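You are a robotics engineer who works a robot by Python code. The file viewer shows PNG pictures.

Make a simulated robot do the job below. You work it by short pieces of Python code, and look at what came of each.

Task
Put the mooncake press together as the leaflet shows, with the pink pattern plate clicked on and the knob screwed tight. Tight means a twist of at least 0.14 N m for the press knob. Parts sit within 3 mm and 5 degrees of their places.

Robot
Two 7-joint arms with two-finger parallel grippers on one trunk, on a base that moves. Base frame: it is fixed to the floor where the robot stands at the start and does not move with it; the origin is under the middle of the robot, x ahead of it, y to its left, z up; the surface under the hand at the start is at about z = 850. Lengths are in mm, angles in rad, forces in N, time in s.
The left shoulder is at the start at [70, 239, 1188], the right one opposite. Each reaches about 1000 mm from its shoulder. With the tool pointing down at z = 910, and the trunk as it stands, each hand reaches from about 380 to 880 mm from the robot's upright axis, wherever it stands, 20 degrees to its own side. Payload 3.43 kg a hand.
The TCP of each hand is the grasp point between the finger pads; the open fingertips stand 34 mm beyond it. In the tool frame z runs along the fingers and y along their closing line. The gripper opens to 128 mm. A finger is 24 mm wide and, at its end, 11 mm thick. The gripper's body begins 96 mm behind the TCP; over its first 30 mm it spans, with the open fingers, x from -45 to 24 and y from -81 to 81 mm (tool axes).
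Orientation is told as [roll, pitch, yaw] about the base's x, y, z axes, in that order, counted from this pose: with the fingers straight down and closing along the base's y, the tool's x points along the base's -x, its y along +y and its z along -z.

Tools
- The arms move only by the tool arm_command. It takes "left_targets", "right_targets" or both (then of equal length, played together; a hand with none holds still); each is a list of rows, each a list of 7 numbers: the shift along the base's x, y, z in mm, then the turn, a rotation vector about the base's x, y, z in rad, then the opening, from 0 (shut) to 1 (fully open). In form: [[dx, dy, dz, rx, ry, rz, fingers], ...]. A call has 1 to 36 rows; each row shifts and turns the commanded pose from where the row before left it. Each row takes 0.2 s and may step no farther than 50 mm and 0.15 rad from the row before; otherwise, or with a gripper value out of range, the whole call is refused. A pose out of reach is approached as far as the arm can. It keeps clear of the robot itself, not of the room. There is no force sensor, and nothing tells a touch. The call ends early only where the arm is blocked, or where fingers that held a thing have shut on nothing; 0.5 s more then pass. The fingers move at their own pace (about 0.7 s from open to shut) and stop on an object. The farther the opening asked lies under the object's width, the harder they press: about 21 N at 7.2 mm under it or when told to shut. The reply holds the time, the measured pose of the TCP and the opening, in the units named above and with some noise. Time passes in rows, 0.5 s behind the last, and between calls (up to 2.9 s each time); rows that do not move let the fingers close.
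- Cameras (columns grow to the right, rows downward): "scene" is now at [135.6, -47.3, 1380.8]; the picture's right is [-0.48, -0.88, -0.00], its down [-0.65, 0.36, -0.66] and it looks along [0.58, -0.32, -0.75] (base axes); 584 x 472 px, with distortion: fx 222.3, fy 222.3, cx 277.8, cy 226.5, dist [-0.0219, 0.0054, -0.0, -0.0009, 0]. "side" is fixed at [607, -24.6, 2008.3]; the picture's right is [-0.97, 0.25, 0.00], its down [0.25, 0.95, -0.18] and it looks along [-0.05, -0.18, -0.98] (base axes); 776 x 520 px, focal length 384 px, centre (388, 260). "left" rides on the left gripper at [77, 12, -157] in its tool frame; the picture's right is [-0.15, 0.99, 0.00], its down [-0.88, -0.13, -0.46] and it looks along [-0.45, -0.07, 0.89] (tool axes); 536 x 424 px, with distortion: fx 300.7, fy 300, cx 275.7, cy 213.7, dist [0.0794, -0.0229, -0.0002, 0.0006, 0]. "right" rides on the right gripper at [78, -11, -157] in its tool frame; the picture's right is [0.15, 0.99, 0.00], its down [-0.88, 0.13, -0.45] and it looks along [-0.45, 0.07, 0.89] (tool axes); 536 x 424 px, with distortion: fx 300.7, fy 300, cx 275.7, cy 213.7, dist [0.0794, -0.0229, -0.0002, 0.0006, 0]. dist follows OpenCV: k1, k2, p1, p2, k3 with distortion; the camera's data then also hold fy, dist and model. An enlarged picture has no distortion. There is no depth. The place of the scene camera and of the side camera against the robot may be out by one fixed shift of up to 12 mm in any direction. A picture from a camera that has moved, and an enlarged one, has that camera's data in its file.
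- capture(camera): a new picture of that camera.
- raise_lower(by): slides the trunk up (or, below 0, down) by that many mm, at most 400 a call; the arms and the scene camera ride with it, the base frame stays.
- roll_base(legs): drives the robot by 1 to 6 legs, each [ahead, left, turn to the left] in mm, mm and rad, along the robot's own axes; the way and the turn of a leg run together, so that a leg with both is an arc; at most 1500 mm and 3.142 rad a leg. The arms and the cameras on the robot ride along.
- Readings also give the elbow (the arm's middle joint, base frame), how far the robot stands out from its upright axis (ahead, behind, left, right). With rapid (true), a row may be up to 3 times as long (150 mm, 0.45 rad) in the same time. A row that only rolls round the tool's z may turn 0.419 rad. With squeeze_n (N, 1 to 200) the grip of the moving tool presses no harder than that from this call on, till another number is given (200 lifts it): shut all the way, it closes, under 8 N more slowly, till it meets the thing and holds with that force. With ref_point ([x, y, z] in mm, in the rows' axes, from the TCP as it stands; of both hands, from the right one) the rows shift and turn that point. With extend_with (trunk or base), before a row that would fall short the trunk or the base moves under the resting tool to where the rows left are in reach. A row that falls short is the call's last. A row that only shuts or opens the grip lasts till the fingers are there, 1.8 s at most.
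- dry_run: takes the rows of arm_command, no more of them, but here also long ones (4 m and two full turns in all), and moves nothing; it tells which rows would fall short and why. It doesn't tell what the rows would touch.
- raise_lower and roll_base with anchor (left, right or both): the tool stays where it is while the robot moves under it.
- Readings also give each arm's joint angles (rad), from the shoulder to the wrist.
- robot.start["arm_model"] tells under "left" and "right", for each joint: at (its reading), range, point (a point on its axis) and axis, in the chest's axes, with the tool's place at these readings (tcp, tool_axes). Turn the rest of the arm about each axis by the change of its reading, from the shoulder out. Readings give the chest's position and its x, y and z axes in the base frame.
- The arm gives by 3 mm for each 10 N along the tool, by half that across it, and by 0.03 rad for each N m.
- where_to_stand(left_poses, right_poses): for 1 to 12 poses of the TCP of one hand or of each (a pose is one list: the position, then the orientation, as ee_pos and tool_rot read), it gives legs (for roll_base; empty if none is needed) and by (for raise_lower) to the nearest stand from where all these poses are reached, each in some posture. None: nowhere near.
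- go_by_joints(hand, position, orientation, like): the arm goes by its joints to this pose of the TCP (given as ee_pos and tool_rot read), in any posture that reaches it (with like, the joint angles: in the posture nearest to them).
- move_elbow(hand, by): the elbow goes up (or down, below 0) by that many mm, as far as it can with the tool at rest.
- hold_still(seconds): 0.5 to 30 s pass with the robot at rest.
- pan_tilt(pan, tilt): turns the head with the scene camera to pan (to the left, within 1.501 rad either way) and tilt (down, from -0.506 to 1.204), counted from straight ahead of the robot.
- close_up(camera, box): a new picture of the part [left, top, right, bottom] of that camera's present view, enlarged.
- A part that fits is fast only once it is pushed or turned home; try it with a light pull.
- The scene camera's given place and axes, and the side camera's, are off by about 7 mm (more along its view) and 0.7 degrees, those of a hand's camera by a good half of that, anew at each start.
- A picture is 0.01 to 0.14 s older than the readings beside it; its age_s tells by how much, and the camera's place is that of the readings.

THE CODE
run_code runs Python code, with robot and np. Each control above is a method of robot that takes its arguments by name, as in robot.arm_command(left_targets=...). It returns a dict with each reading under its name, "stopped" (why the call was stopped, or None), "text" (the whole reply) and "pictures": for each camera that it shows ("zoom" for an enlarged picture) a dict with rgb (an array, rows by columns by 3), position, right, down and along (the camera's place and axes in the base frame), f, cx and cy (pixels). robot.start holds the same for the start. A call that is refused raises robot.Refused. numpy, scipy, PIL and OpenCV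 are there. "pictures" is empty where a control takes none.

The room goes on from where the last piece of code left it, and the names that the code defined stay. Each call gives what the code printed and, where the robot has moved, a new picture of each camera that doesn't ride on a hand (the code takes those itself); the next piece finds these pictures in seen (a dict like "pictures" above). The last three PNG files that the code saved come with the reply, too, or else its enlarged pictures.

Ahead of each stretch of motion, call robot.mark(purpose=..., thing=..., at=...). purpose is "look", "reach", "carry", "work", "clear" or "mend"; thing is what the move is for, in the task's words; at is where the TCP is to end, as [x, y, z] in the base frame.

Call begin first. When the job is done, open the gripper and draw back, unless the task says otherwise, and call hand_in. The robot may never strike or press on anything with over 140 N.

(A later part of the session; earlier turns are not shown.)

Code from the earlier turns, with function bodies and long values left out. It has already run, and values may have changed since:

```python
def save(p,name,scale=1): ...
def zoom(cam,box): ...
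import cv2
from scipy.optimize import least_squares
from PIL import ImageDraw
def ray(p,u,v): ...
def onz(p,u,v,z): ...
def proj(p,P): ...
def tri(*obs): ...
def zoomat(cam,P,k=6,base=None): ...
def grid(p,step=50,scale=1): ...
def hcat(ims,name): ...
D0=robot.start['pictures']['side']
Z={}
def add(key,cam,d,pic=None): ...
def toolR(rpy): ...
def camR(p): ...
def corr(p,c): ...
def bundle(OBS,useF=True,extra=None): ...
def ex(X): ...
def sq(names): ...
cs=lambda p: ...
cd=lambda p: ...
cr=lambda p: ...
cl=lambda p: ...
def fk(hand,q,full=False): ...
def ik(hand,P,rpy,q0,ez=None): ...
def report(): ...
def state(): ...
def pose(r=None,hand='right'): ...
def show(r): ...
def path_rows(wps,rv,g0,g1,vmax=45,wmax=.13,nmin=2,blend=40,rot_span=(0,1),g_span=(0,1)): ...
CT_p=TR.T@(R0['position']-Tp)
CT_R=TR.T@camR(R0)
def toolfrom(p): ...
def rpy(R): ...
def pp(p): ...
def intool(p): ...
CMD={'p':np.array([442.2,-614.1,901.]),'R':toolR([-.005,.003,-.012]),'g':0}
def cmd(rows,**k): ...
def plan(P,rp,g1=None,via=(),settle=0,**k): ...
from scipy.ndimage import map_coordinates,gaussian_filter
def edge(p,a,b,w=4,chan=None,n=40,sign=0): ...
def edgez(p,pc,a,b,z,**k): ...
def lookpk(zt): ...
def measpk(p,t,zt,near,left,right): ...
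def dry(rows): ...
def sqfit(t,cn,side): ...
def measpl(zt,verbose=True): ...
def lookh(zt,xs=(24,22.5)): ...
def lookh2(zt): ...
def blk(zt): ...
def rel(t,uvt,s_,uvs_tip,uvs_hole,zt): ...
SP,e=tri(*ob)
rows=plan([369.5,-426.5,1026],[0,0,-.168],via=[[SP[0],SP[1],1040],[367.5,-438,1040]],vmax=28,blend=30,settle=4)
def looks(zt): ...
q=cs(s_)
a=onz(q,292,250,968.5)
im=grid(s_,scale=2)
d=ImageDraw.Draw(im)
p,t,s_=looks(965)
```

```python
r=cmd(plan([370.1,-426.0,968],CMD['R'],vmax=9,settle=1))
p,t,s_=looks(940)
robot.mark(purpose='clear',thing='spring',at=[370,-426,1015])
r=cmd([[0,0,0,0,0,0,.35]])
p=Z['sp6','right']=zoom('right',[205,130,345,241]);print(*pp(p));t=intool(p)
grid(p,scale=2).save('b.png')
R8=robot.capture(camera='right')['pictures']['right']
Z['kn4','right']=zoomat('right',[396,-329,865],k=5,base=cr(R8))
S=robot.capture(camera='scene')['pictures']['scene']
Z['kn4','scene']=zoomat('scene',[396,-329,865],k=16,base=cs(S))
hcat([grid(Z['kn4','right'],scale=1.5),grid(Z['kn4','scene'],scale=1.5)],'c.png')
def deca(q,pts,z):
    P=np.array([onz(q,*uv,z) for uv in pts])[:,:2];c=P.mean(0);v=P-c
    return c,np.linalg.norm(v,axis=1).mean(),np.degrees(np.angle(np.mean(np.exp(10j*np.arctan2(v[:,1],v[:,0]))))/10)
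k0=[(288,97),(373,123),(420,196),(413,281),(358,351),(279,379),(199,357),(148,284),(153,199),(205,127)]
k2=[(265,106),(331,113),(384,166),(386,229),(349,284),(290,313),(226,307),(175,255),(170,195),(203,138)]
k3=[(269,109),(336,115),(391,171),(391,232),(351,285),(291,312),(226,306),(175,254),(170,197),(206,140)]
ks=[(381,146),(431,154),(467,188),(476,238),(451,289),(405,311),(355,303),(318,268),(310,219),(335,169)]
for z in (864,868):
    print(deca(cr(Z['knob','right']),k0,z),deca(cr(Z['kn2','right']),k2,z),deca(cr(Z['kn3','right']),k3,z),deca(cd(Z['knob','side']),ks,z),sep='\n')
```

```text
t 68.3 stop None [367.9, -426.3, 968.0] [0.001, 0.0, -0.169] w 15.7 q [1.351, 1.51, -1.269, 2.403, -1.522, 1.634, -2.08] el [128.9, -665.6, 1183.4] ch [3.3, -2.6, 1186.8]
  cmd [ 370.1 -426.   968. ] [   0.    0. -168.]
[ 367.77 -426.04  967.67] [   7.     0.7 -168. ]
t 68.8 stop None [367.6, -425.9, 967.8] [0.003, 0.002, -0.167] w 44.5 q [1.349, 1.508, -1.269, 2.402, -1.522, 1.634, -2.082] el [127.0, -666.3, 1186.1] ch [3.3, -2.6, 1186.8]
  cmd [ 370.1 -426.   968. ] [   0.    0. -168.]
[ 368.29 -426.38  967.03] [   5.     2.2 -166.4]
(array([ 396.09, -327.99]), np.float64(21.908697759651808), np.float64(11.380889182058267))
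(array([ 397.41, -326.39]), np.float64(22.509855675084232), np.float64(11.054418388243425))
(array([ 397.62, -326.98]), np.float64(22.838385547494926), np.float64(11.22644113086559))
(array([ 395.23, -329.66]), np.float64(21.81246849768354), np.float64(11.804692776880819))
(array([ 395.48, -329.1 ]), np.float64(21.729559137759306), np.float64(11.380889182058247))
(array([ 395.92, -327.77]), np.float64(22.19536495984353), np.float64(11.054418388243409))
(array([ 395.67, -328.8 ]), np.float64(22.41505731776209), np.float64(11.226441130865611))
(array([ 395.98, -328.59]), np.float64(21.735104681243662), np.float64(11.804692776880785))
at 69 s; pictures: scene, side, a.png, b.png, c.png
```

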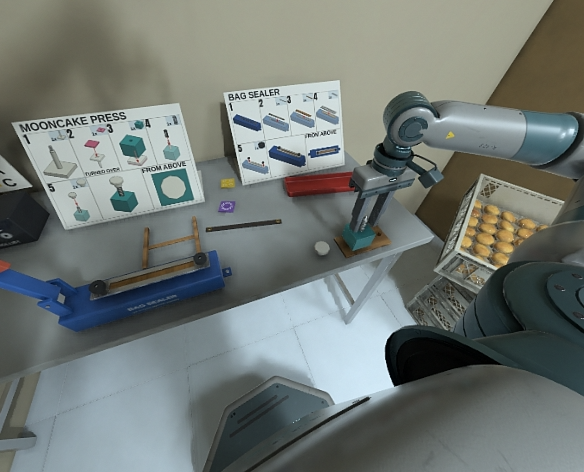

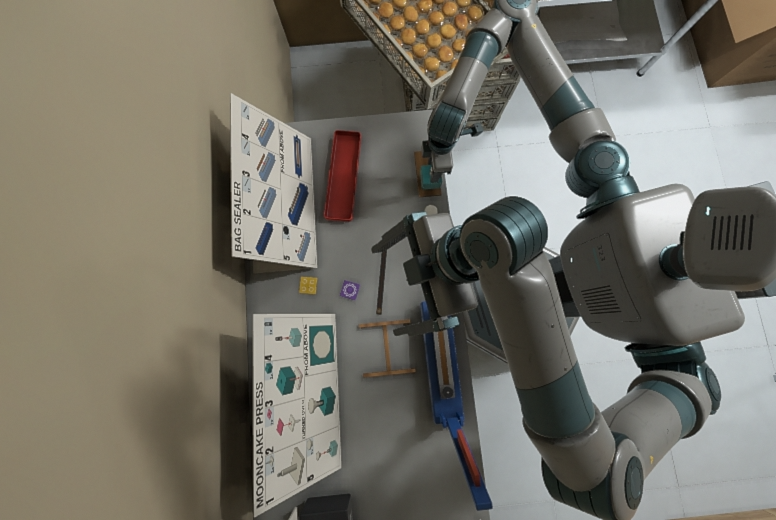

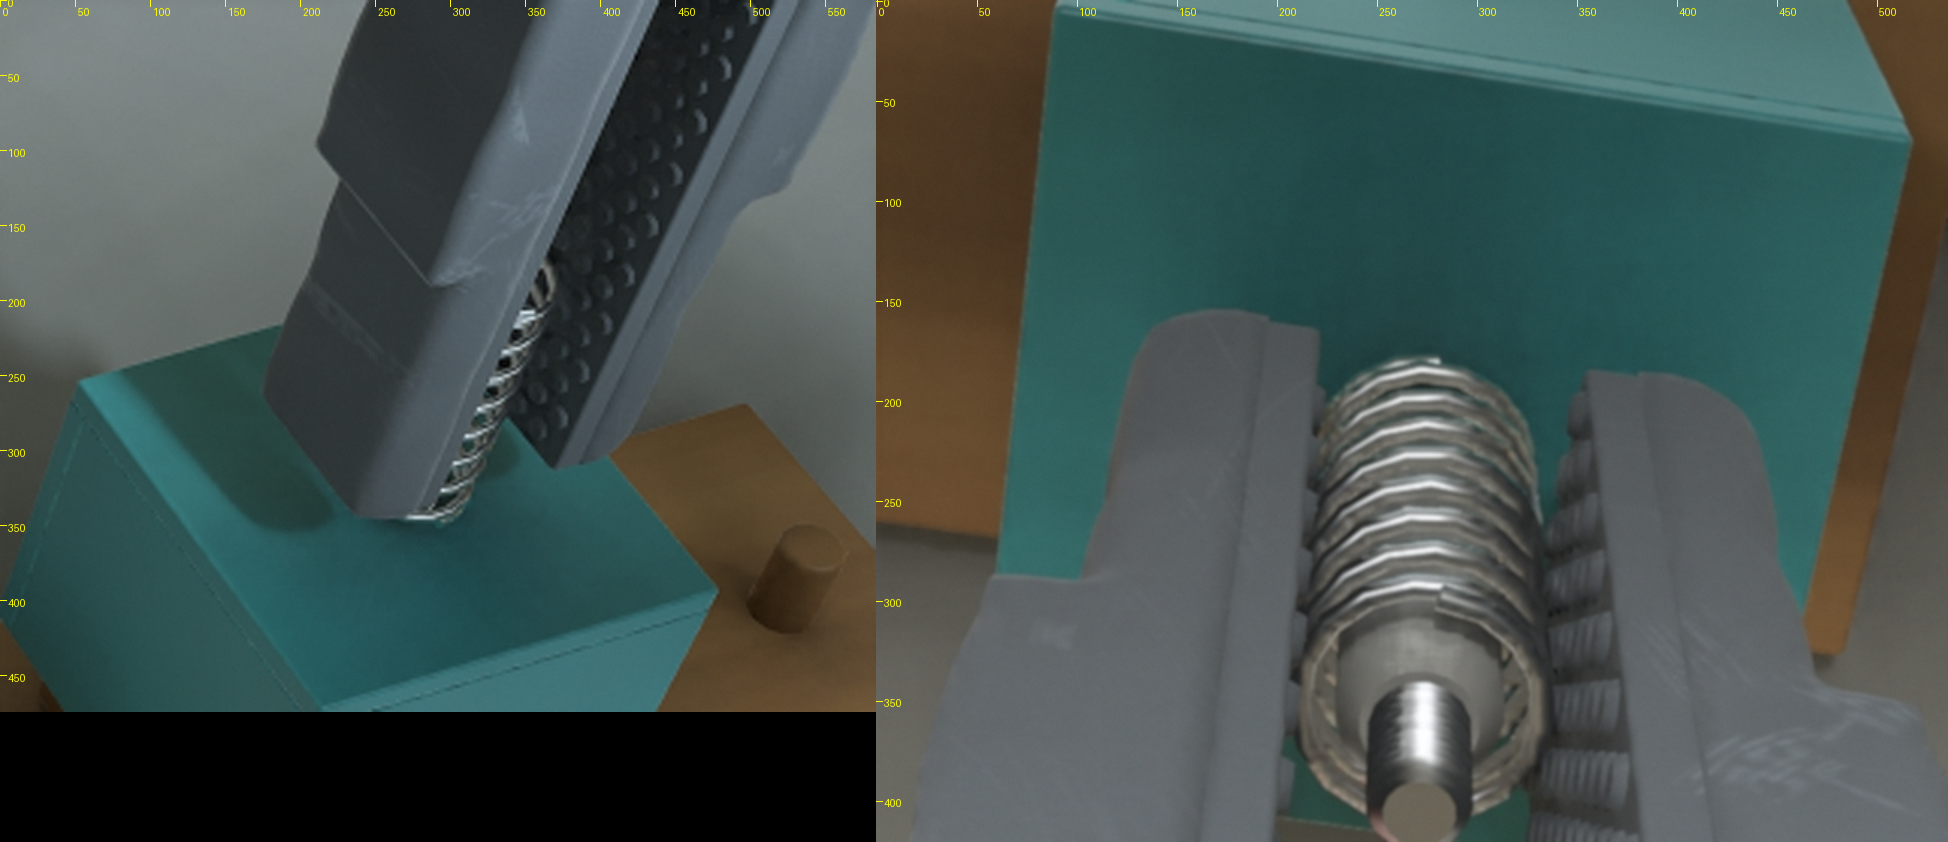

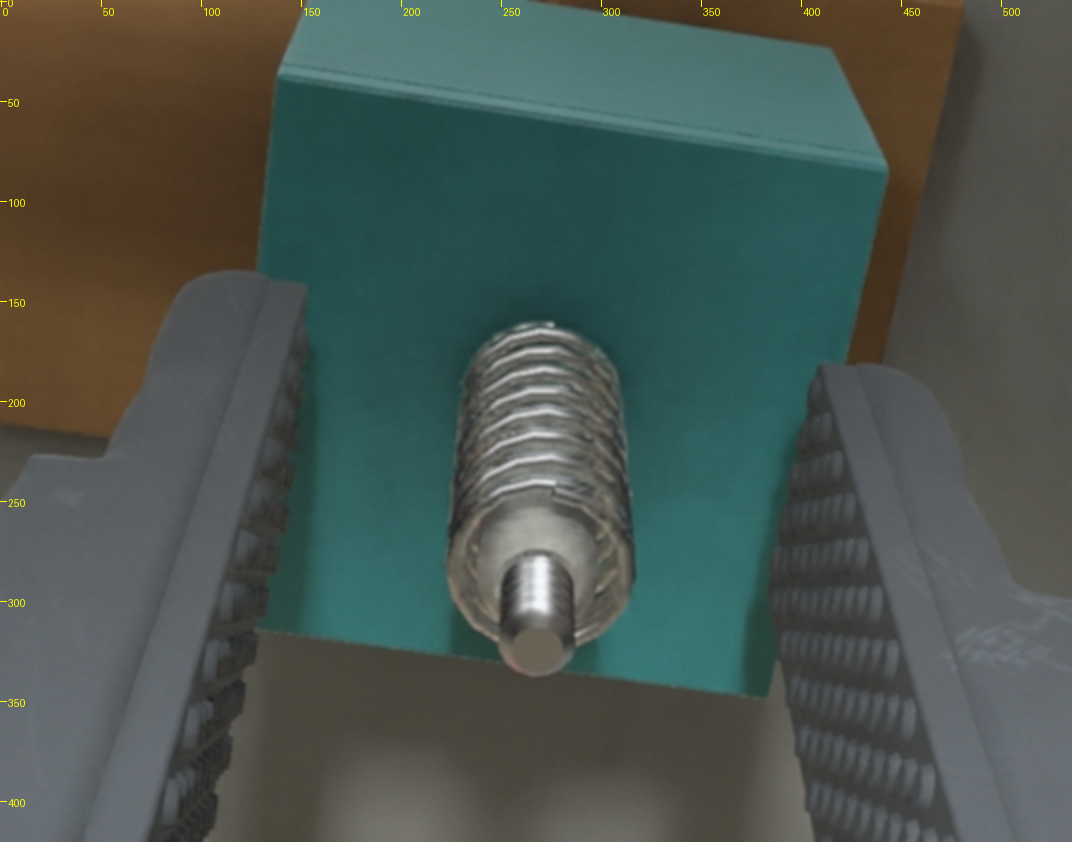

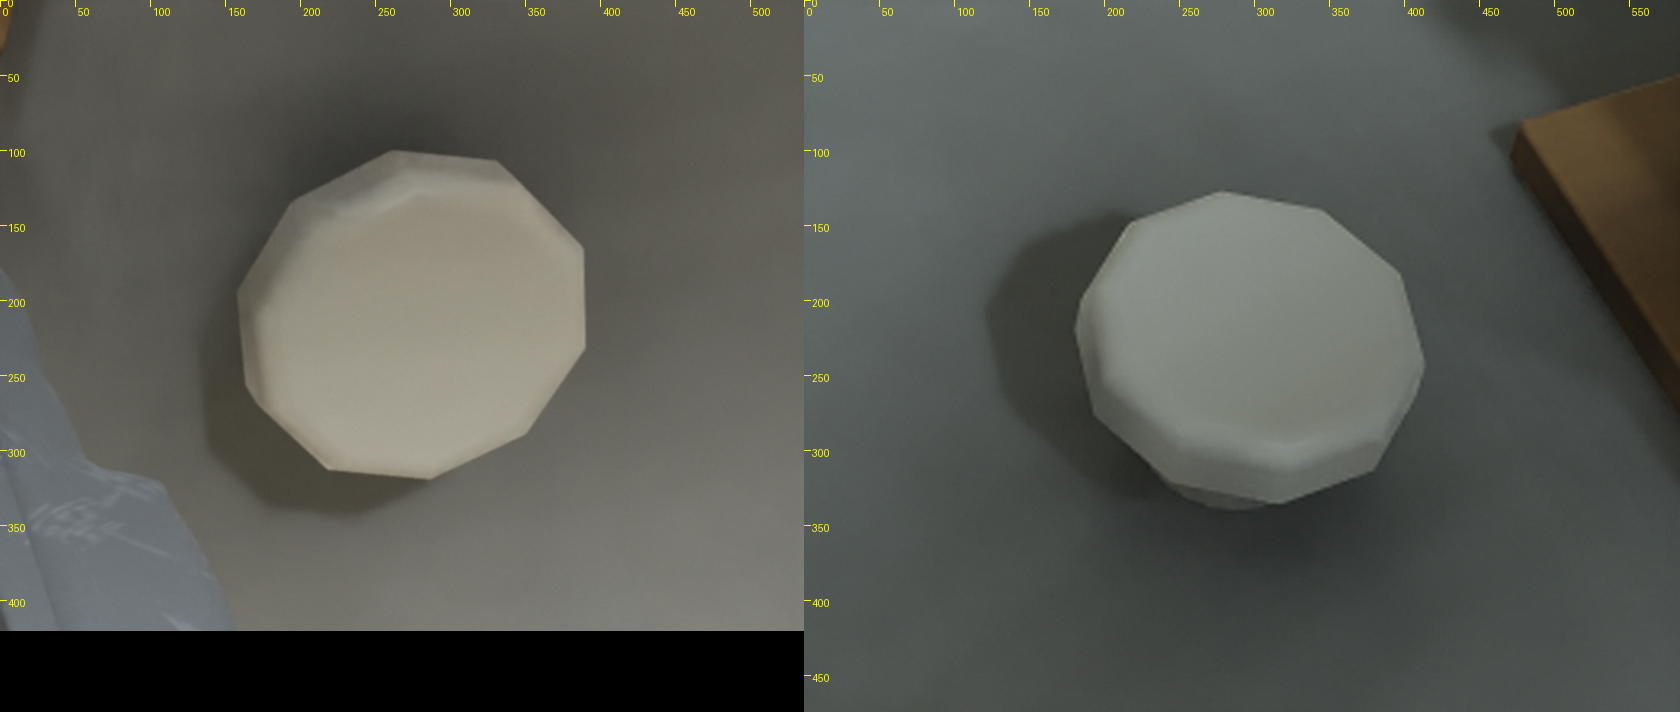

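```python
zz=967.5-916
P=np.array([onz(t,*uv,zz) for uv in ((138,39),(443.5,84),(383.5,348))]);hc=(P[0]+P[2])/2;print(P,hc,np.linalg.norm(np.diff(P,axis=0),axis=1))
print([onz(t,268.5,324.5,zz-h)-hc for h in (51,52,53)])
YK=np.radians(47.3)
rows=plan([396.2,-328.7,891.5],[0,0,YK],g1=.5,via=[[370.1,-426,1022],[396.2,-328.7,1022]],vmax=30,blend=26,rot_span=(.2,.75),g_span=(.05,.5),settle=4)
if dry(rows):
    robot.mark(purpose='reach',thing='press knob',at=[395.7,-328.7,891.5])
    r=cmd(rows)
    BOXK=[205,130,345,241]
    p=Z['kn5','right']=zoom('right',BOXK);print(*pp(p));t=intool(p)
    S=robot.capture(camera='scene')['pictures']['scene']
    s_=Z['as1','scene']=zoomat('scene',[371,-427,930],k=10,base=cs(S))
    hcat([grid(s_,scale=1.5),grid(p,scale=2)],'a.png')
    R9=robot.capture(camera='right')['pictures']['right']
    Z['as1','side']=zoomat('side',[371,-427,930],k=14,base=cd(D0))
    hcat([grid(R9,scale=1.5),grid(Z['as1','side'],scale=1.4)],'b.png')
```

```text
[[ 24.79 -28.85  51.5 ]
 [ 25.23  28.21  51.5 ]
 [-31.48  28.27  51.5 ]] [-3.35 -0.29 51.5 ] [57.06 56.71]
[array([ -0.05,   0.26, -51.  ]), array([  0.47,   0.18, -52.  ]), array([  0.99,   0.11, -53.  ])]
25 every row is in reach
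t 73.9 stop None [395.4, -330.1, 892.2] [0.004, 0.0, 0.828] w 62.7 q [1.279, 1.216, -1.431, 2.431, -1.738, 1.56, -2.763] el [240.7, -628.8, 1136.8] ch [4.2, -1.5, 1184.8]
  cmd [ 396.2 -328.7  891.5] [  0.    0.  825.5]
[ 396.09 -328.77  890.79] [  7.    0.4 828.6]
at 74 s; pictures: scene, side, a.png, b.png
```

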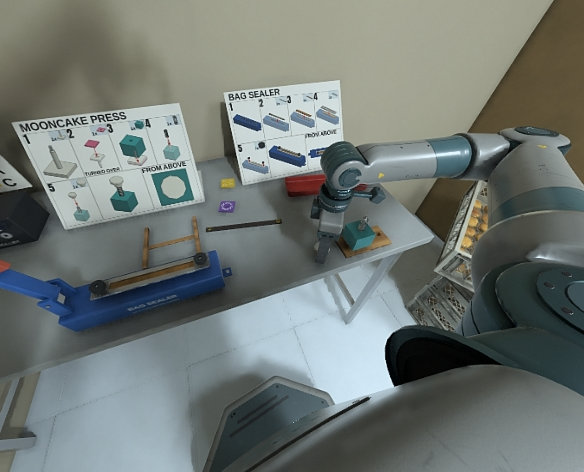

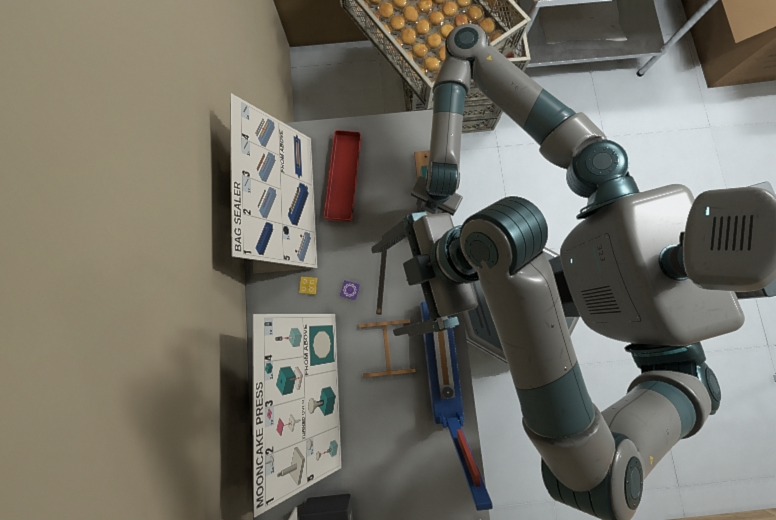

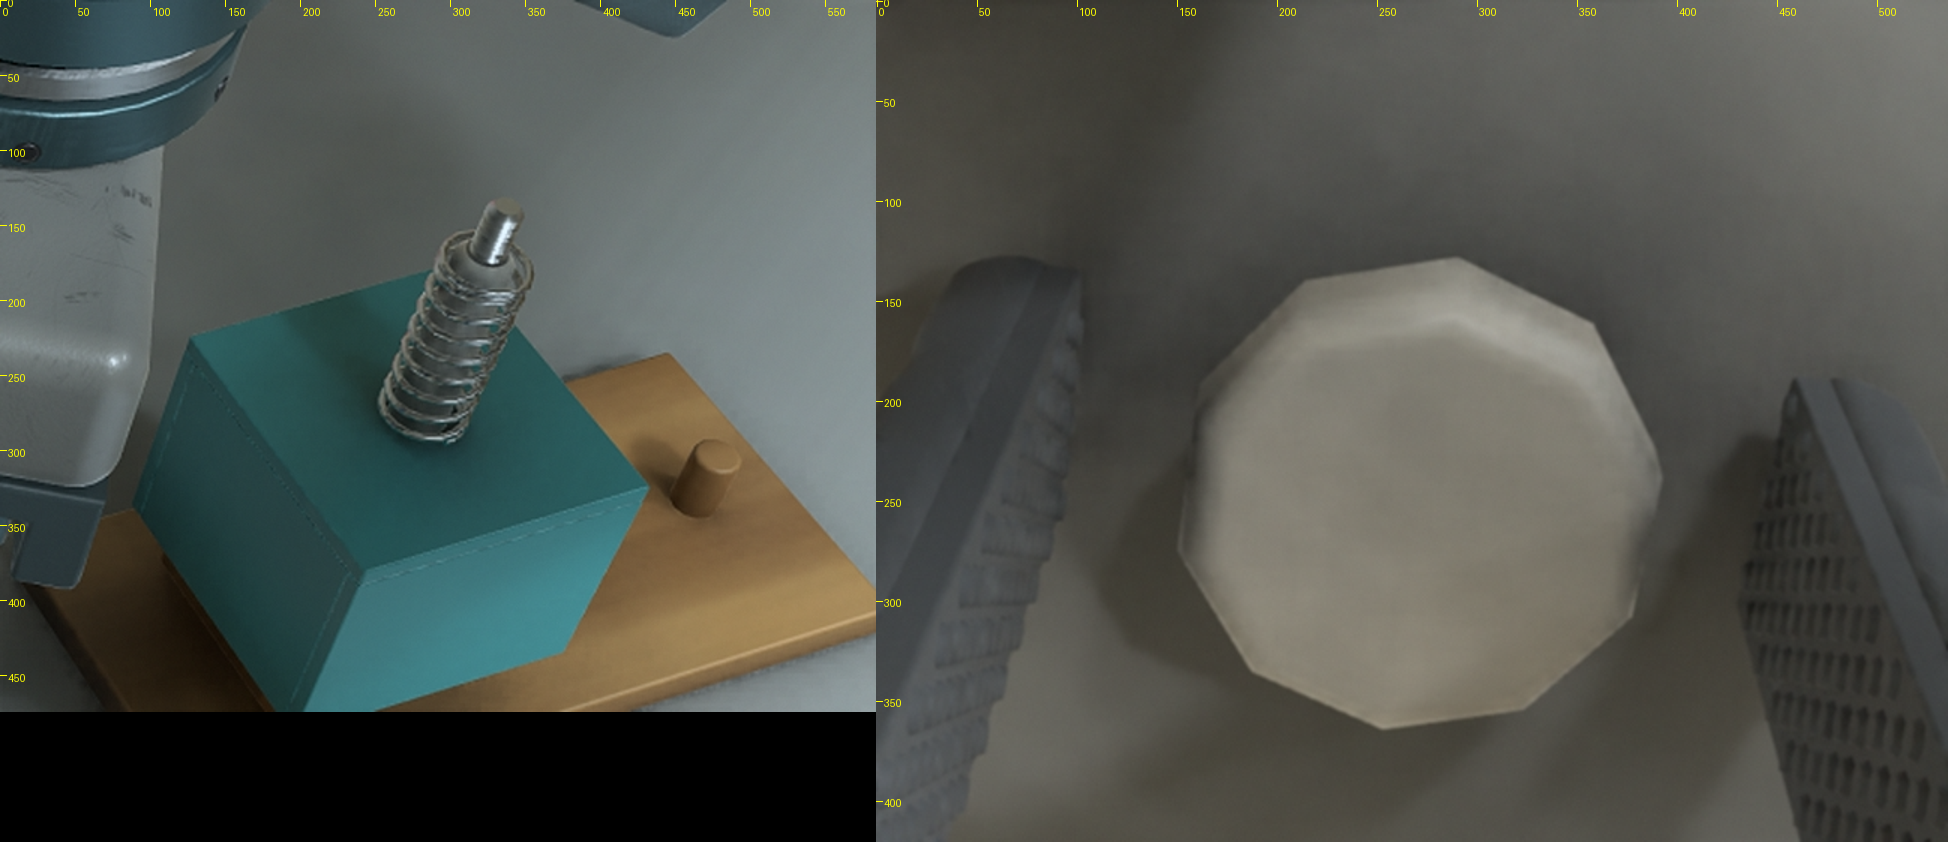

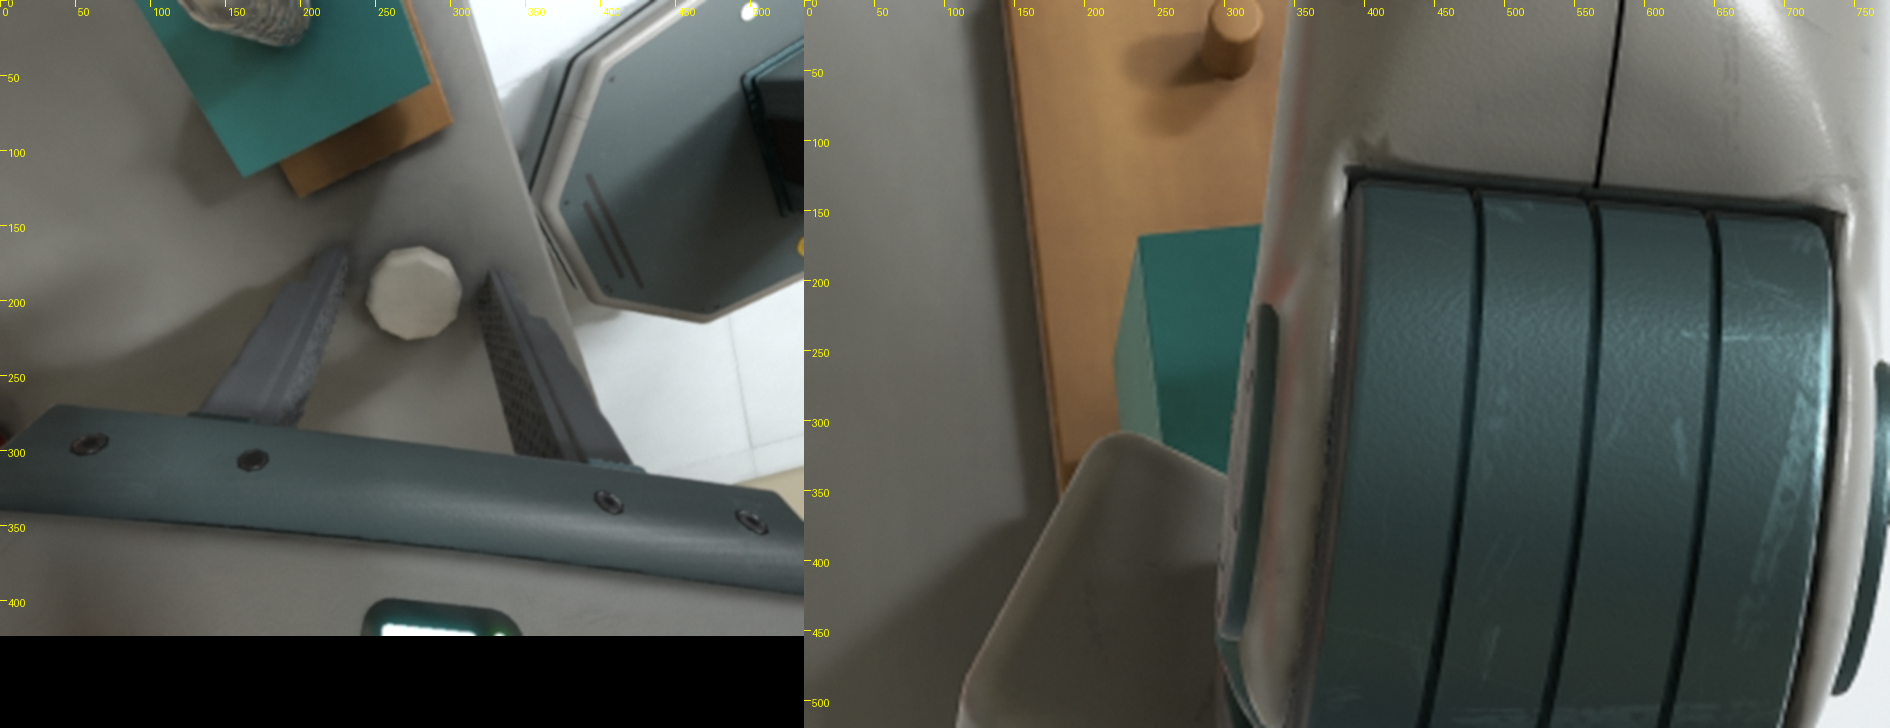

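```python
k4=[(261,100),(331,107),(389,165),(390,232),(351,289),(287,319),(219,313),(164,257),(158,194),(194,135)]
k5=[(214,140),(290,128),(358,161),(393,238),(378,307),(324,354.5),(253,364),(188,336),(151,274),(161,194)]
ksn=[(278,127),(345,140),(397,182),(414,242),(380,313),(317,336),(245,321),(193,276),(180,219),(217,149)]
def withpose(p,P,R):
    q=dict(p);q['position']=P+R@CT_p;M=R@CT_R;q['right'],q['down'],q['along']=M[:,0],M[:,1],M[:,2];return cr(q)
P5=np.array([395.75,-329.4,891.5]);R5_=toolR([.005,0,.828])
views=[(withpose(Z['kn5','right'],P5,R5_),k5),(cr(Z['knob','right']),k0),(cr(Z['kn2','right']),k2),(cr(Z['kn3','right']),k3),(cr(Z['kn4','right']),k4),(cs(Z['kn4','scene']),ksn)]
def kres(q,pts,c,R,a,zt,zb):
    ang=a+np.arange(10)*np.pi/5;V=np.array([[c[0]+R*np.cos(k),c[1]+R*np.sin(k),z] for z in(zt,zb) for k in ang]);uv=proj(q,V)
    hull=cv2.convexHull(uv.astype(np.float32),returnPoints=False).ravel();uv=uv[hull]
    return np.concatenate([uv[np.argmin(np.linalg.norm(uv-np.array(x),axis=1))]-np.array(x) for x in pts])
def f(x):
    r=[]
    for i,(q,pts) in enumerate(views):
        o=np.zeros(2) if i==0 else x[4+2*i:6+2*i]
        r+=list(kres(q,pts,x[:2]+o,x[2],x[3],x[4],x[5]))+list(o/(1 if i<5 else 2))
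    return r
sk=least_squares(f,np.r_[395.7,-328.7,21.2,np.radians(11.3),870,863,np.zeros(10)],loss='soft_l1',x_scale=np.r_[1,1,1,.05,np.ones(12)]);print(sk.x,np.degrees(sk.x[3]),np.abs(sk.fun).mean(),np.sqrt(np.diag(np.linalg.inv(sk.jac.T@sk.jac)))[:6])
print('in tool',R5_.T@(np.r_[sk.x[:2],sk.x[4]]-P5))
q=cs(s_);P=np.array([onz(q,*uv,916) for uv in ((126,225),(241,381),(433,324.5))]);hc=(P[0]+P[2])/2;print(P,hc,np.linalg.norm(np.diff(P,axis=0),axis=1))
print([onz(q,336.5,139.5,916+h)-hc for h in (51,52,53)])
```

```text
[ 396.64 -328.35   21.05    0.2   870.1   863.12   -1.06   -0.59   -0.33    0.9    -0.46   -0.03   -0.58   -0.78   -0.87   -0.85] 11.45991844809336 0.6455355640725006 [0.22 0.33 0.08 0.   0.9  0.91]
in tool [-1.37 -0.05 21.4 ]
[[ 403.46 -404.15  916.  ]
 [ 348.01 -394.75  916.  ]
 [ 338.15 -451.12  916.  ]] [ 370.8  -427.63  916.  ] [56.24 57.23]
[array([-0.22, -0.44, 51.  ]), array([-0.8 ,  0.52, 52.  ]), array([-1.38,  1.47, 53.  ])]
at 74 s; pictures: none, as the robot has not moved
```

```python
r=cmd([[.75,.75,0,0,0,0,.42],[0,0,0,0,0,0,.42],[0,0,0,0,0,0,0]],squeeze_n=14)
p=Z['kn6','right']=zoom('right',BOXK);print(*pp(p));t=intool(p)
grid(p,scale=2).save('a.png')
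```

```text
t 75.4 stop None [395.4, -329.5, 889.7] [0.004, -0.002, 0.828] w 40.9 q [1.279, 1.215, -1.429, 2.426, -1.738, 1.559, -2.766] el [244.0, -630.8, 1141.2] ch [4.1, -1.6, 1184.8]
  cmd [ 396.95 -327.95  891.5 ] [  0.    0.  825.5]
[ 396.85 -328.56  890.25] [  4.8   1.9 829.1]
at 75 s; pictures: scene, side, a.png
```

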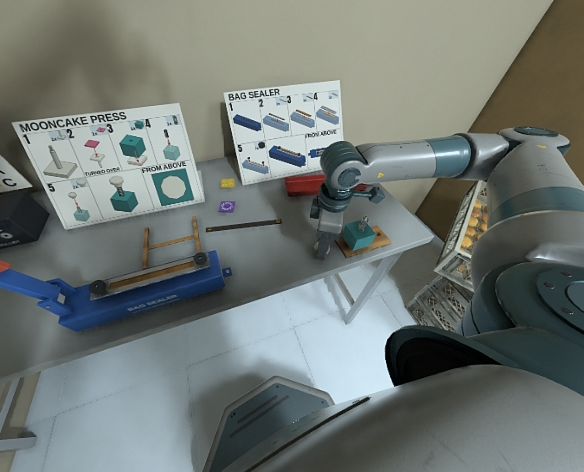

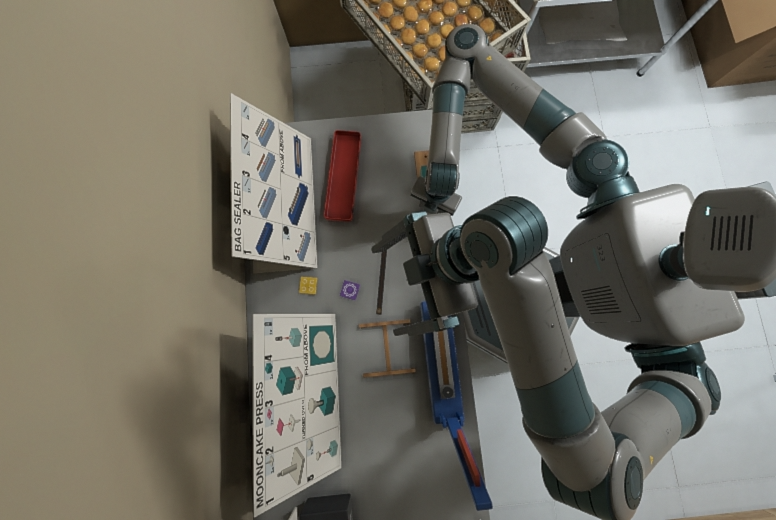

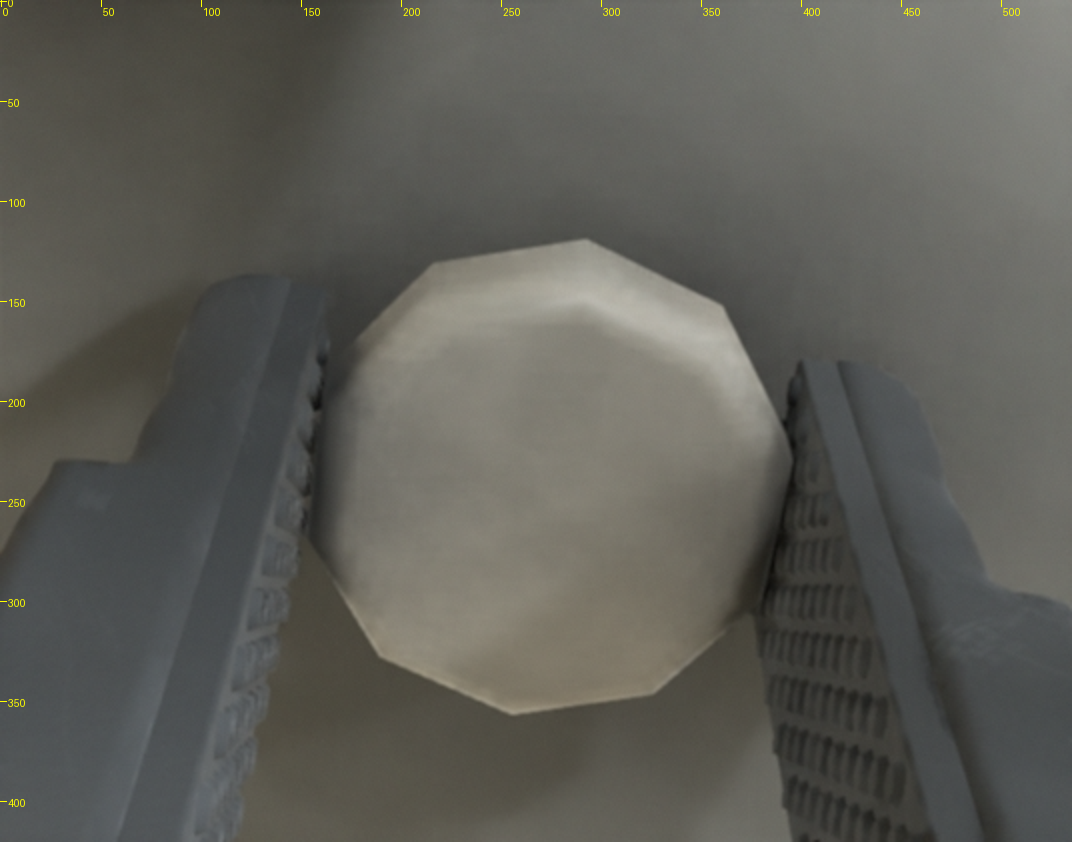

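```python
def kfit(t,pts,z0=20.3):
    s=least_squares(lambda x:kres(t,pts,x[:2],21.05,x[2],x[3],x[3]+7),[0,0,0,z0],x_scale=[1,1,.05,1]);print('knob in tool',s.x[:2],'deg',round(np.degrees(s.x[2]),2),'z',round(s.x[3],2),np.abs(s.fun).mean().round(2));return s.x
KT=kfit(t,[(216,131),(293,119),(361,152),(396,230),(327,346),(256,356.5),(190,328)])
Y0=.62
o=toolR([0,0,Y0])@[KT[0],KT[1],0]
rows=plan([370.6-o[0],-426.7-o[1],1016],[0,0,Y0],via=[[397,-328,1034],[373,-418,1034]],vmax=28,blend=30,rot_span=(0,.6),settle=4)
if dry(rows):
    robot.mark(purpose='carry',thing='press knob onto the plunger rod',at=[370.6,-426.7,1008])
    r=cmd(rows)
BOXA=[200,95,360,222]
def lookk(zt=950):
    p=zoom('right',BOXA);print(*pp(p));t=intool(p)
    S=robot.capture(camera='scene')['pictures']['scene']
    s_=zoomat('scene',[372,-427,zt],k=8,base=cs(S))
    hcat([grid(s_,scale=1.5),grid(p,scale=2)],'a.png');return p,t,s_
p,t,s_=lookk()
```

```text
knob in tool [0.49 0.11] deg -0.29 z 20.78 0.36
17 every row is in reach
t 78.8 stop None [370.5, -427.7, 1015.4] [0.002, 0.0, 0.627] w 40.9 q [1.47, 1.494, -1.237, 2.379, -1.408, 1.735, -2.871] el [136.1, -663.0, 1191.0] ch [3.5, -2.1, 1188.7]
  cmd [ 371.07 -426.5  1016.  ] [  0.   0. 620.]
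[ 368.73 -427.4  1014.7 ] [  5.8   1.4 626.3]
at 79 s; pictures: scene, side, a.png
```

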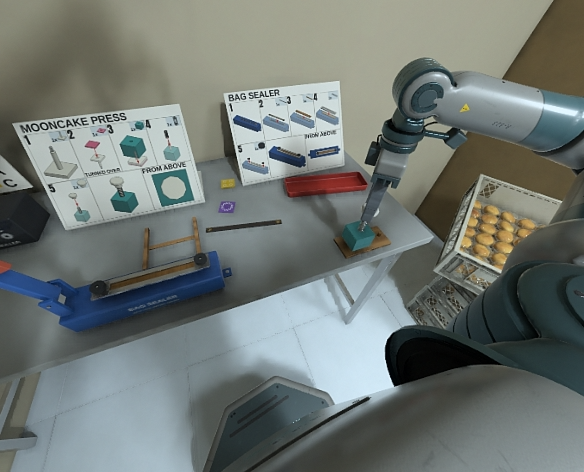

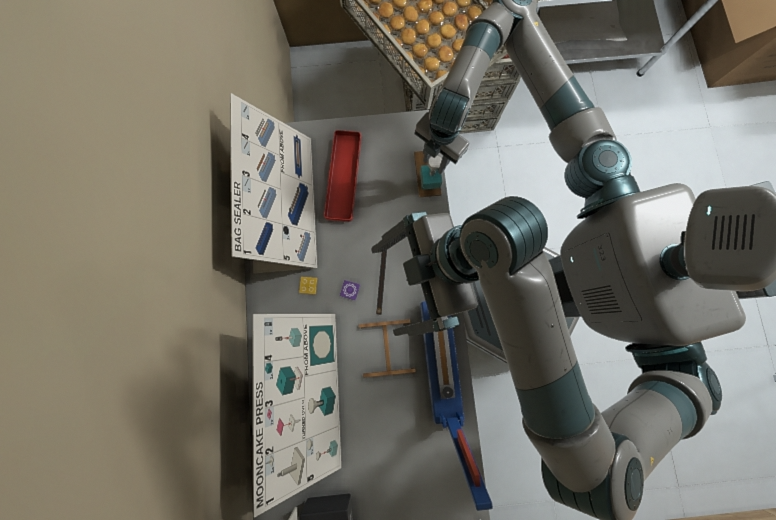

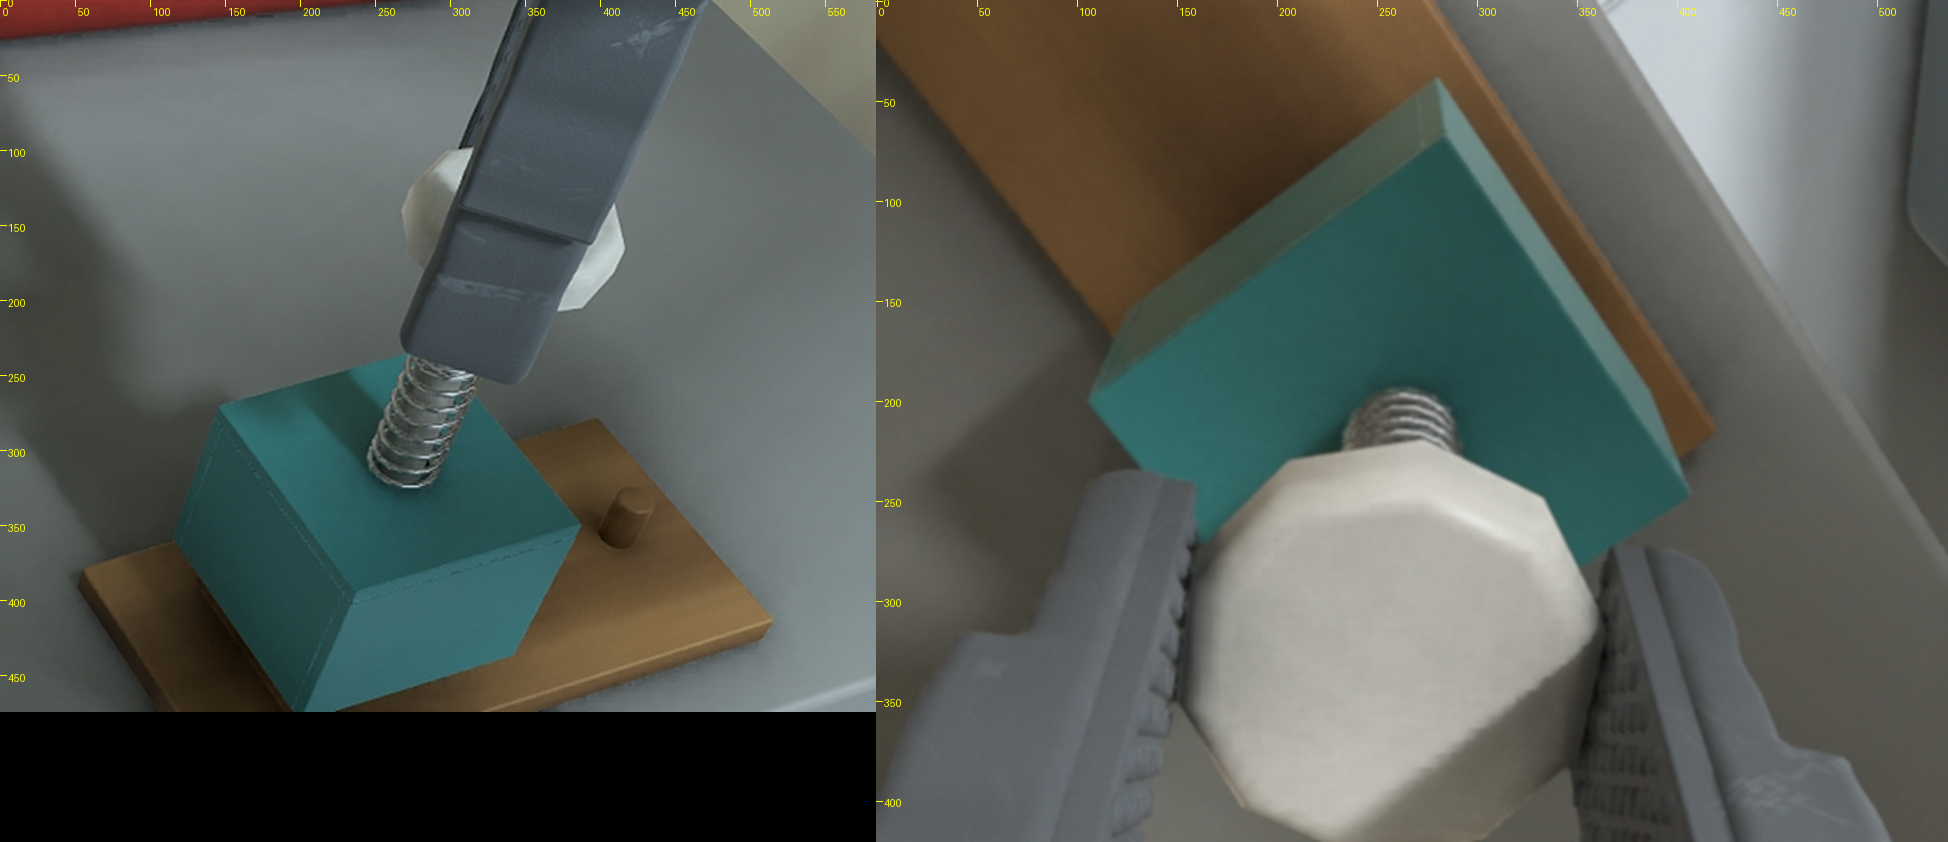

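```python
def hfit(t,cn,zz):
    P=np.array([onz(t,*uv,zz) for uv in cn]);c=(P[0]+P[2])/2;print('housing in tool',c,np.linalg.norm(np.diff(P,axis=0),axis=1),np.linalg.norm(P[0]-P[2])/2**.5);return c
c=hfit(t,[(106,199),(283.5,67),(407,246)],99.2)
Rm=toolR([.003,.001,.627])
tip=Rm@c+[-.4,.25,51.7];kb=Rm@[KT[0],KT[1],43.2]
print('tip - knob bottom',tip-kb)
kfit(t,[(206,230),(273,219),(333,248),(363,316),(184,402)])
q=cs(s_);P=np.array([onz(q,*uv,916) for uv in ((146,270.5),(236,394.5),(387.5,350))]);hc=(P[0]+P[2])/2;print(hc)
pts=[(300,100),(275,119),(268,140),(274,168),(408,134),(417,164),(409,183),(388,205)]
sx=least_squares(lambda x:kres(q,pts,x[:2],21.05,.627,x[2],x[2]-7),[370,-427,994.5]);print(sx.x,np.abs(sx.fun).mean())
sx=least_squares(lambda x:kres(q,pts,x[:2],21.05,.627,994.5,987.5),[370,-427]);print(sx.x,np.abs(sx.fun).mean(),hc[:2]+[-.4,.25]-sx.x)
```

```text
housing in tool [-1.96  0.77 99.2 ] [56.76 56.99] 56.973842759713726
tip - knob bottom [ 1.05  2.33 -4.3 ]
knob in tool [0.03 0.24] deg -0.59 z 22.23 0.34
[ 370.86 -427.75  916.  ]
[ 370.6  -432.02  991.52] 1.1865552050734678
[ 368.79 -429.01] 1.299567846759306 [1.67 1.5 ]
at 79 s; pictures: none, as the robot has not moved
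```

```python
def knobshift():
    p=zoom('right',BOXK);out=[]
    for a,b in (((225,129.5),(285,120)),((300,122),(355,149)),((197,331),(250,354)),((264,355.5),(320,347))):
        A,B,e=edge(p,a,b,w=6,n=15);A0,B0,e0=edge(Z['kn6','right'],a,b,w=6,n=15);out.append(((A+B-A0-B0)/2).round(1))
    print('knob edge shift px',out)
def hauto(zt,yaw,c0=(0,0),hy=-.168,draw=None):
    # fit the housing's top square by its outline against brown/grey
    p=zoom('right',BOXA);t=intool(p);im=np.asarray(p['rgb'],float)
    g=gaussian_filter((im[...,1]+im[...,2])/2-im[...,0],.8)
    x=np.array([c0[0],c0[1],zt-916,yaw-hy]);cam=t['position']
    def segs(x):
        S=[]
        for k in range(4):
            a=x[3]+k*np.pi/2;n=np.array([np.cos(a),np.sin(a),0]);e=np.array([-n[1],n[0],0]);m=x[:3]+28.45*n
            if (cam-m)@n>0: m=m+[0,0,47.4]
            S.append((m,e,n))
        return S
    for it,w in enumerate((16,6,3)):
        M=[]
        for k,(m,e,n) in enumerate(segs(x)):
            for s_ in np.linspace(-25,25,26):
                u=proj(t,m+e*s_)[0];d=proj(t,m+e*(s_+1))[0]-u;d/=np.linalg.norm(d);nn=np.array([-d[1],d[0]])
                if nn@(proj(t,m+e*s_+n)[0]-u)<0:nn=-nn
                if not(8<u[0]<528 and 8<u[1]<412):continue
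                if cv2.pointPolygonTest(MASK,(float(u[0]),float(u[1])),True)>-6:continue
                ts=np.arange(-w,w+.01,.1);pr=map_coordinates(g,[u[1]+ts*nn[1],u[0]+ts*nn[0]],order=3,prefilter=False);gr=-np.gradient(pr)*10
                if gr.max()>3:M.append((k,u+nn*ts[np.argmax(gr)]))
        def f(y):
            S=segs(y);r=[]
            for k,u in M:
                m,e,n=S[k];a,b=proj(t,[m-e*20,m+e*20]);d=(b-a)/np.linalg.norm(b-a);r.append(d[0]*(u-a)[1]-d[1]*(u-a)[0])
            return r+[(y[2]-(zt-916))*3]
        s=least_squares(f,x,loss='cauchy',f_scale=1,x_scale=[1,1,1,.03]);x=s.x
    print('housing in tool',x[:3],'yaw base',round(np.degrees(yaw-x[3]),2),'n',np.bincount([k for k,u in M],minlength=4),'res',np.median(np.abs(s.fun)).round(2))
    return x,p
MASK=np.array([(104,236),(160,238),(162,268),(206,228),(273,217),(335,246),(352,280),(368,270),(420,280),(450,370),(490,380),(510,421),(0,421),(0,380),(40,314),(80,312)],np.float32)
knobshift();x,_=hauto(1015.2,.627,(-2,.8))
r=cmd([[.4,.75,-1,0,0,0,0]]*2+[[0,0,0,0,0,0,0]]*2)
p,t,s_=lookk()
x,_=hauto(1013.4,.627)
print('tip - knob bottom',Rm@x[:3]+[-.4,.25,51.7]-kb)
```

```text
knob edge shift px [array([-0., -0.]), array([ 0. , -0.1]), array([ 0.3, -0.7]), array([0. , 0.2])]
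housing in tool [-1.18  0.48 96.48] yaw base -9.51 n [26  3  4 26] res 0.09
t 79.7 stop None [371.1, -424.5, 1013.3] [0.003, -0.002, 0.624] w 40.9 q [1.468, 1.489, -1.239, 2.381, -1.412, 1.731, -2.864] el [135.1, -663.2, 1194.1] ch [3.6, -2.1, 1188.7]
  cmd [ 371.87 -425.   1014.  ] [  0.   0. 620.]
[ 370.6  -425.53 1013.1 ] [  5.7  -1.1 625.5]
housing in tool [ 0.81 -0.57 94.89] yaw base -9.48 n [26  4  5 26] res 0.1
tip - knob bottom [-0.39 -0.39  0.01]
at 80 s; pictures: scene, side, a.png
```

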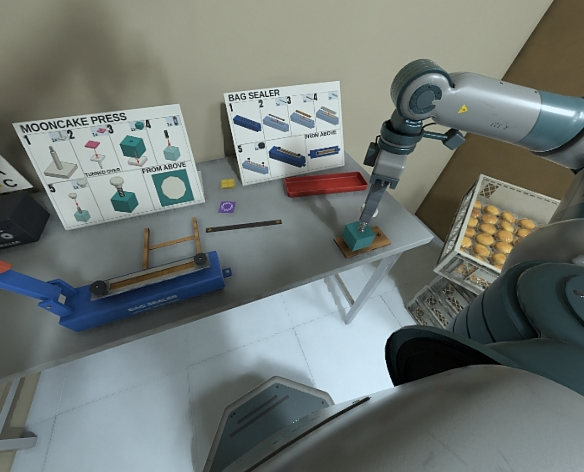

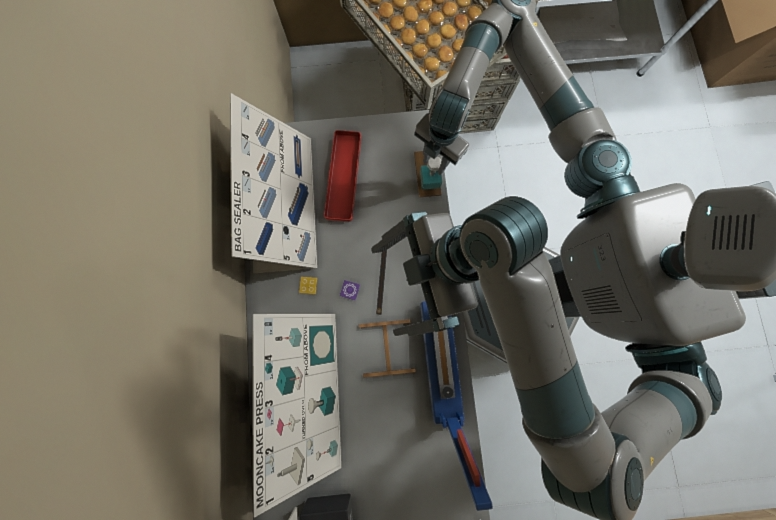

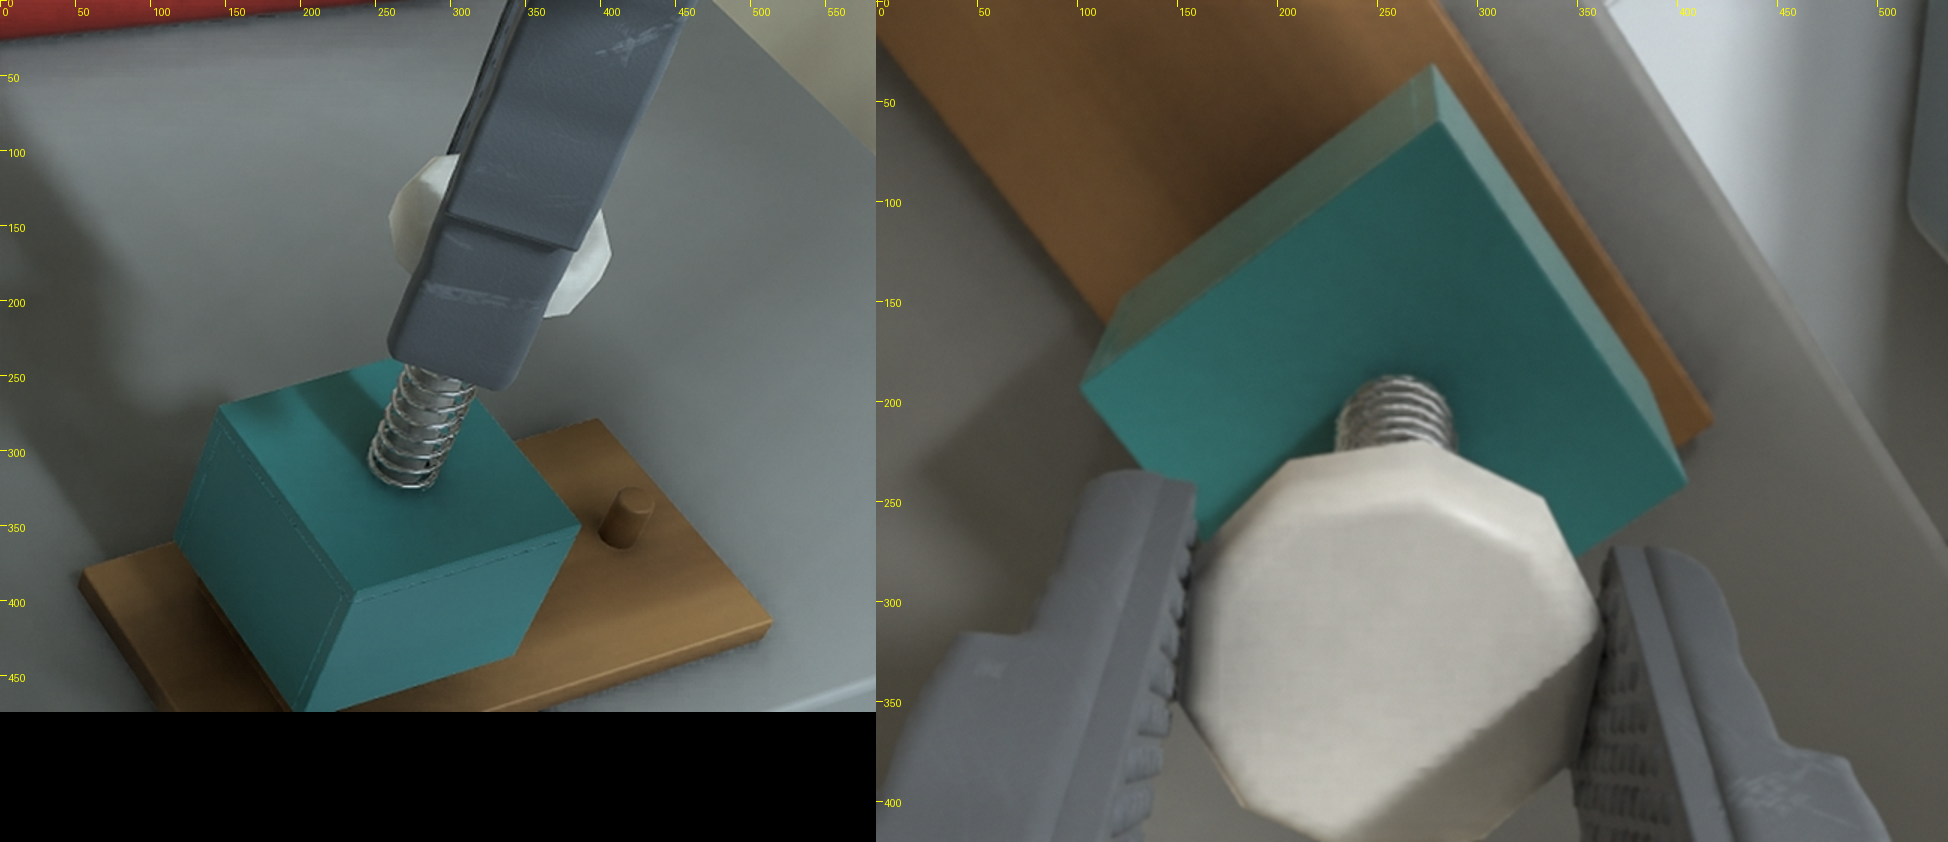

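```python
r=cmd([[-.3,-.1,-1,0,0,0,0]]+[[0,0,-1.2,0,0,0,0]]*5+[[0,0,0,0,0,0,0]])
p,t,s_=lookk()
x,_=hauto(1008,.627);knobshift()
print('tip - knob bottom',Rm@x[:3]+[-.4,.25,51.7]-kb)
```

```text
t 81.3 stop None [371.2, -425.4, 1006.6] [0.0, 0.0, 0.626] w 40.9 q [1.452, 1.492, -1.248, 2.386, -1.429, 1.716, -2.866] el [136.4, -664.3, 1187.7] ch [3.5, -2.2, 1188.7]
  cmd [ 371.57 -425.1  1007.  ] [  0.   0. 620.]
[ 370.86 -424.06 1005.63] [  8.8   0.2 627.1]
housing in tool [ 0.4  -1.83 88.66] yaw base -9.48 n [26  3  4 26] res 0.11
knob edge shift px [array([0. , 0.1]), array([ 0., -0.]), array([ 0.3, -0.8]), array([0. , 0.2])]
tip - knob bottom [ 0.69 -1.18  6.24]
at 81 s; pictures: scene, side, a.png
```

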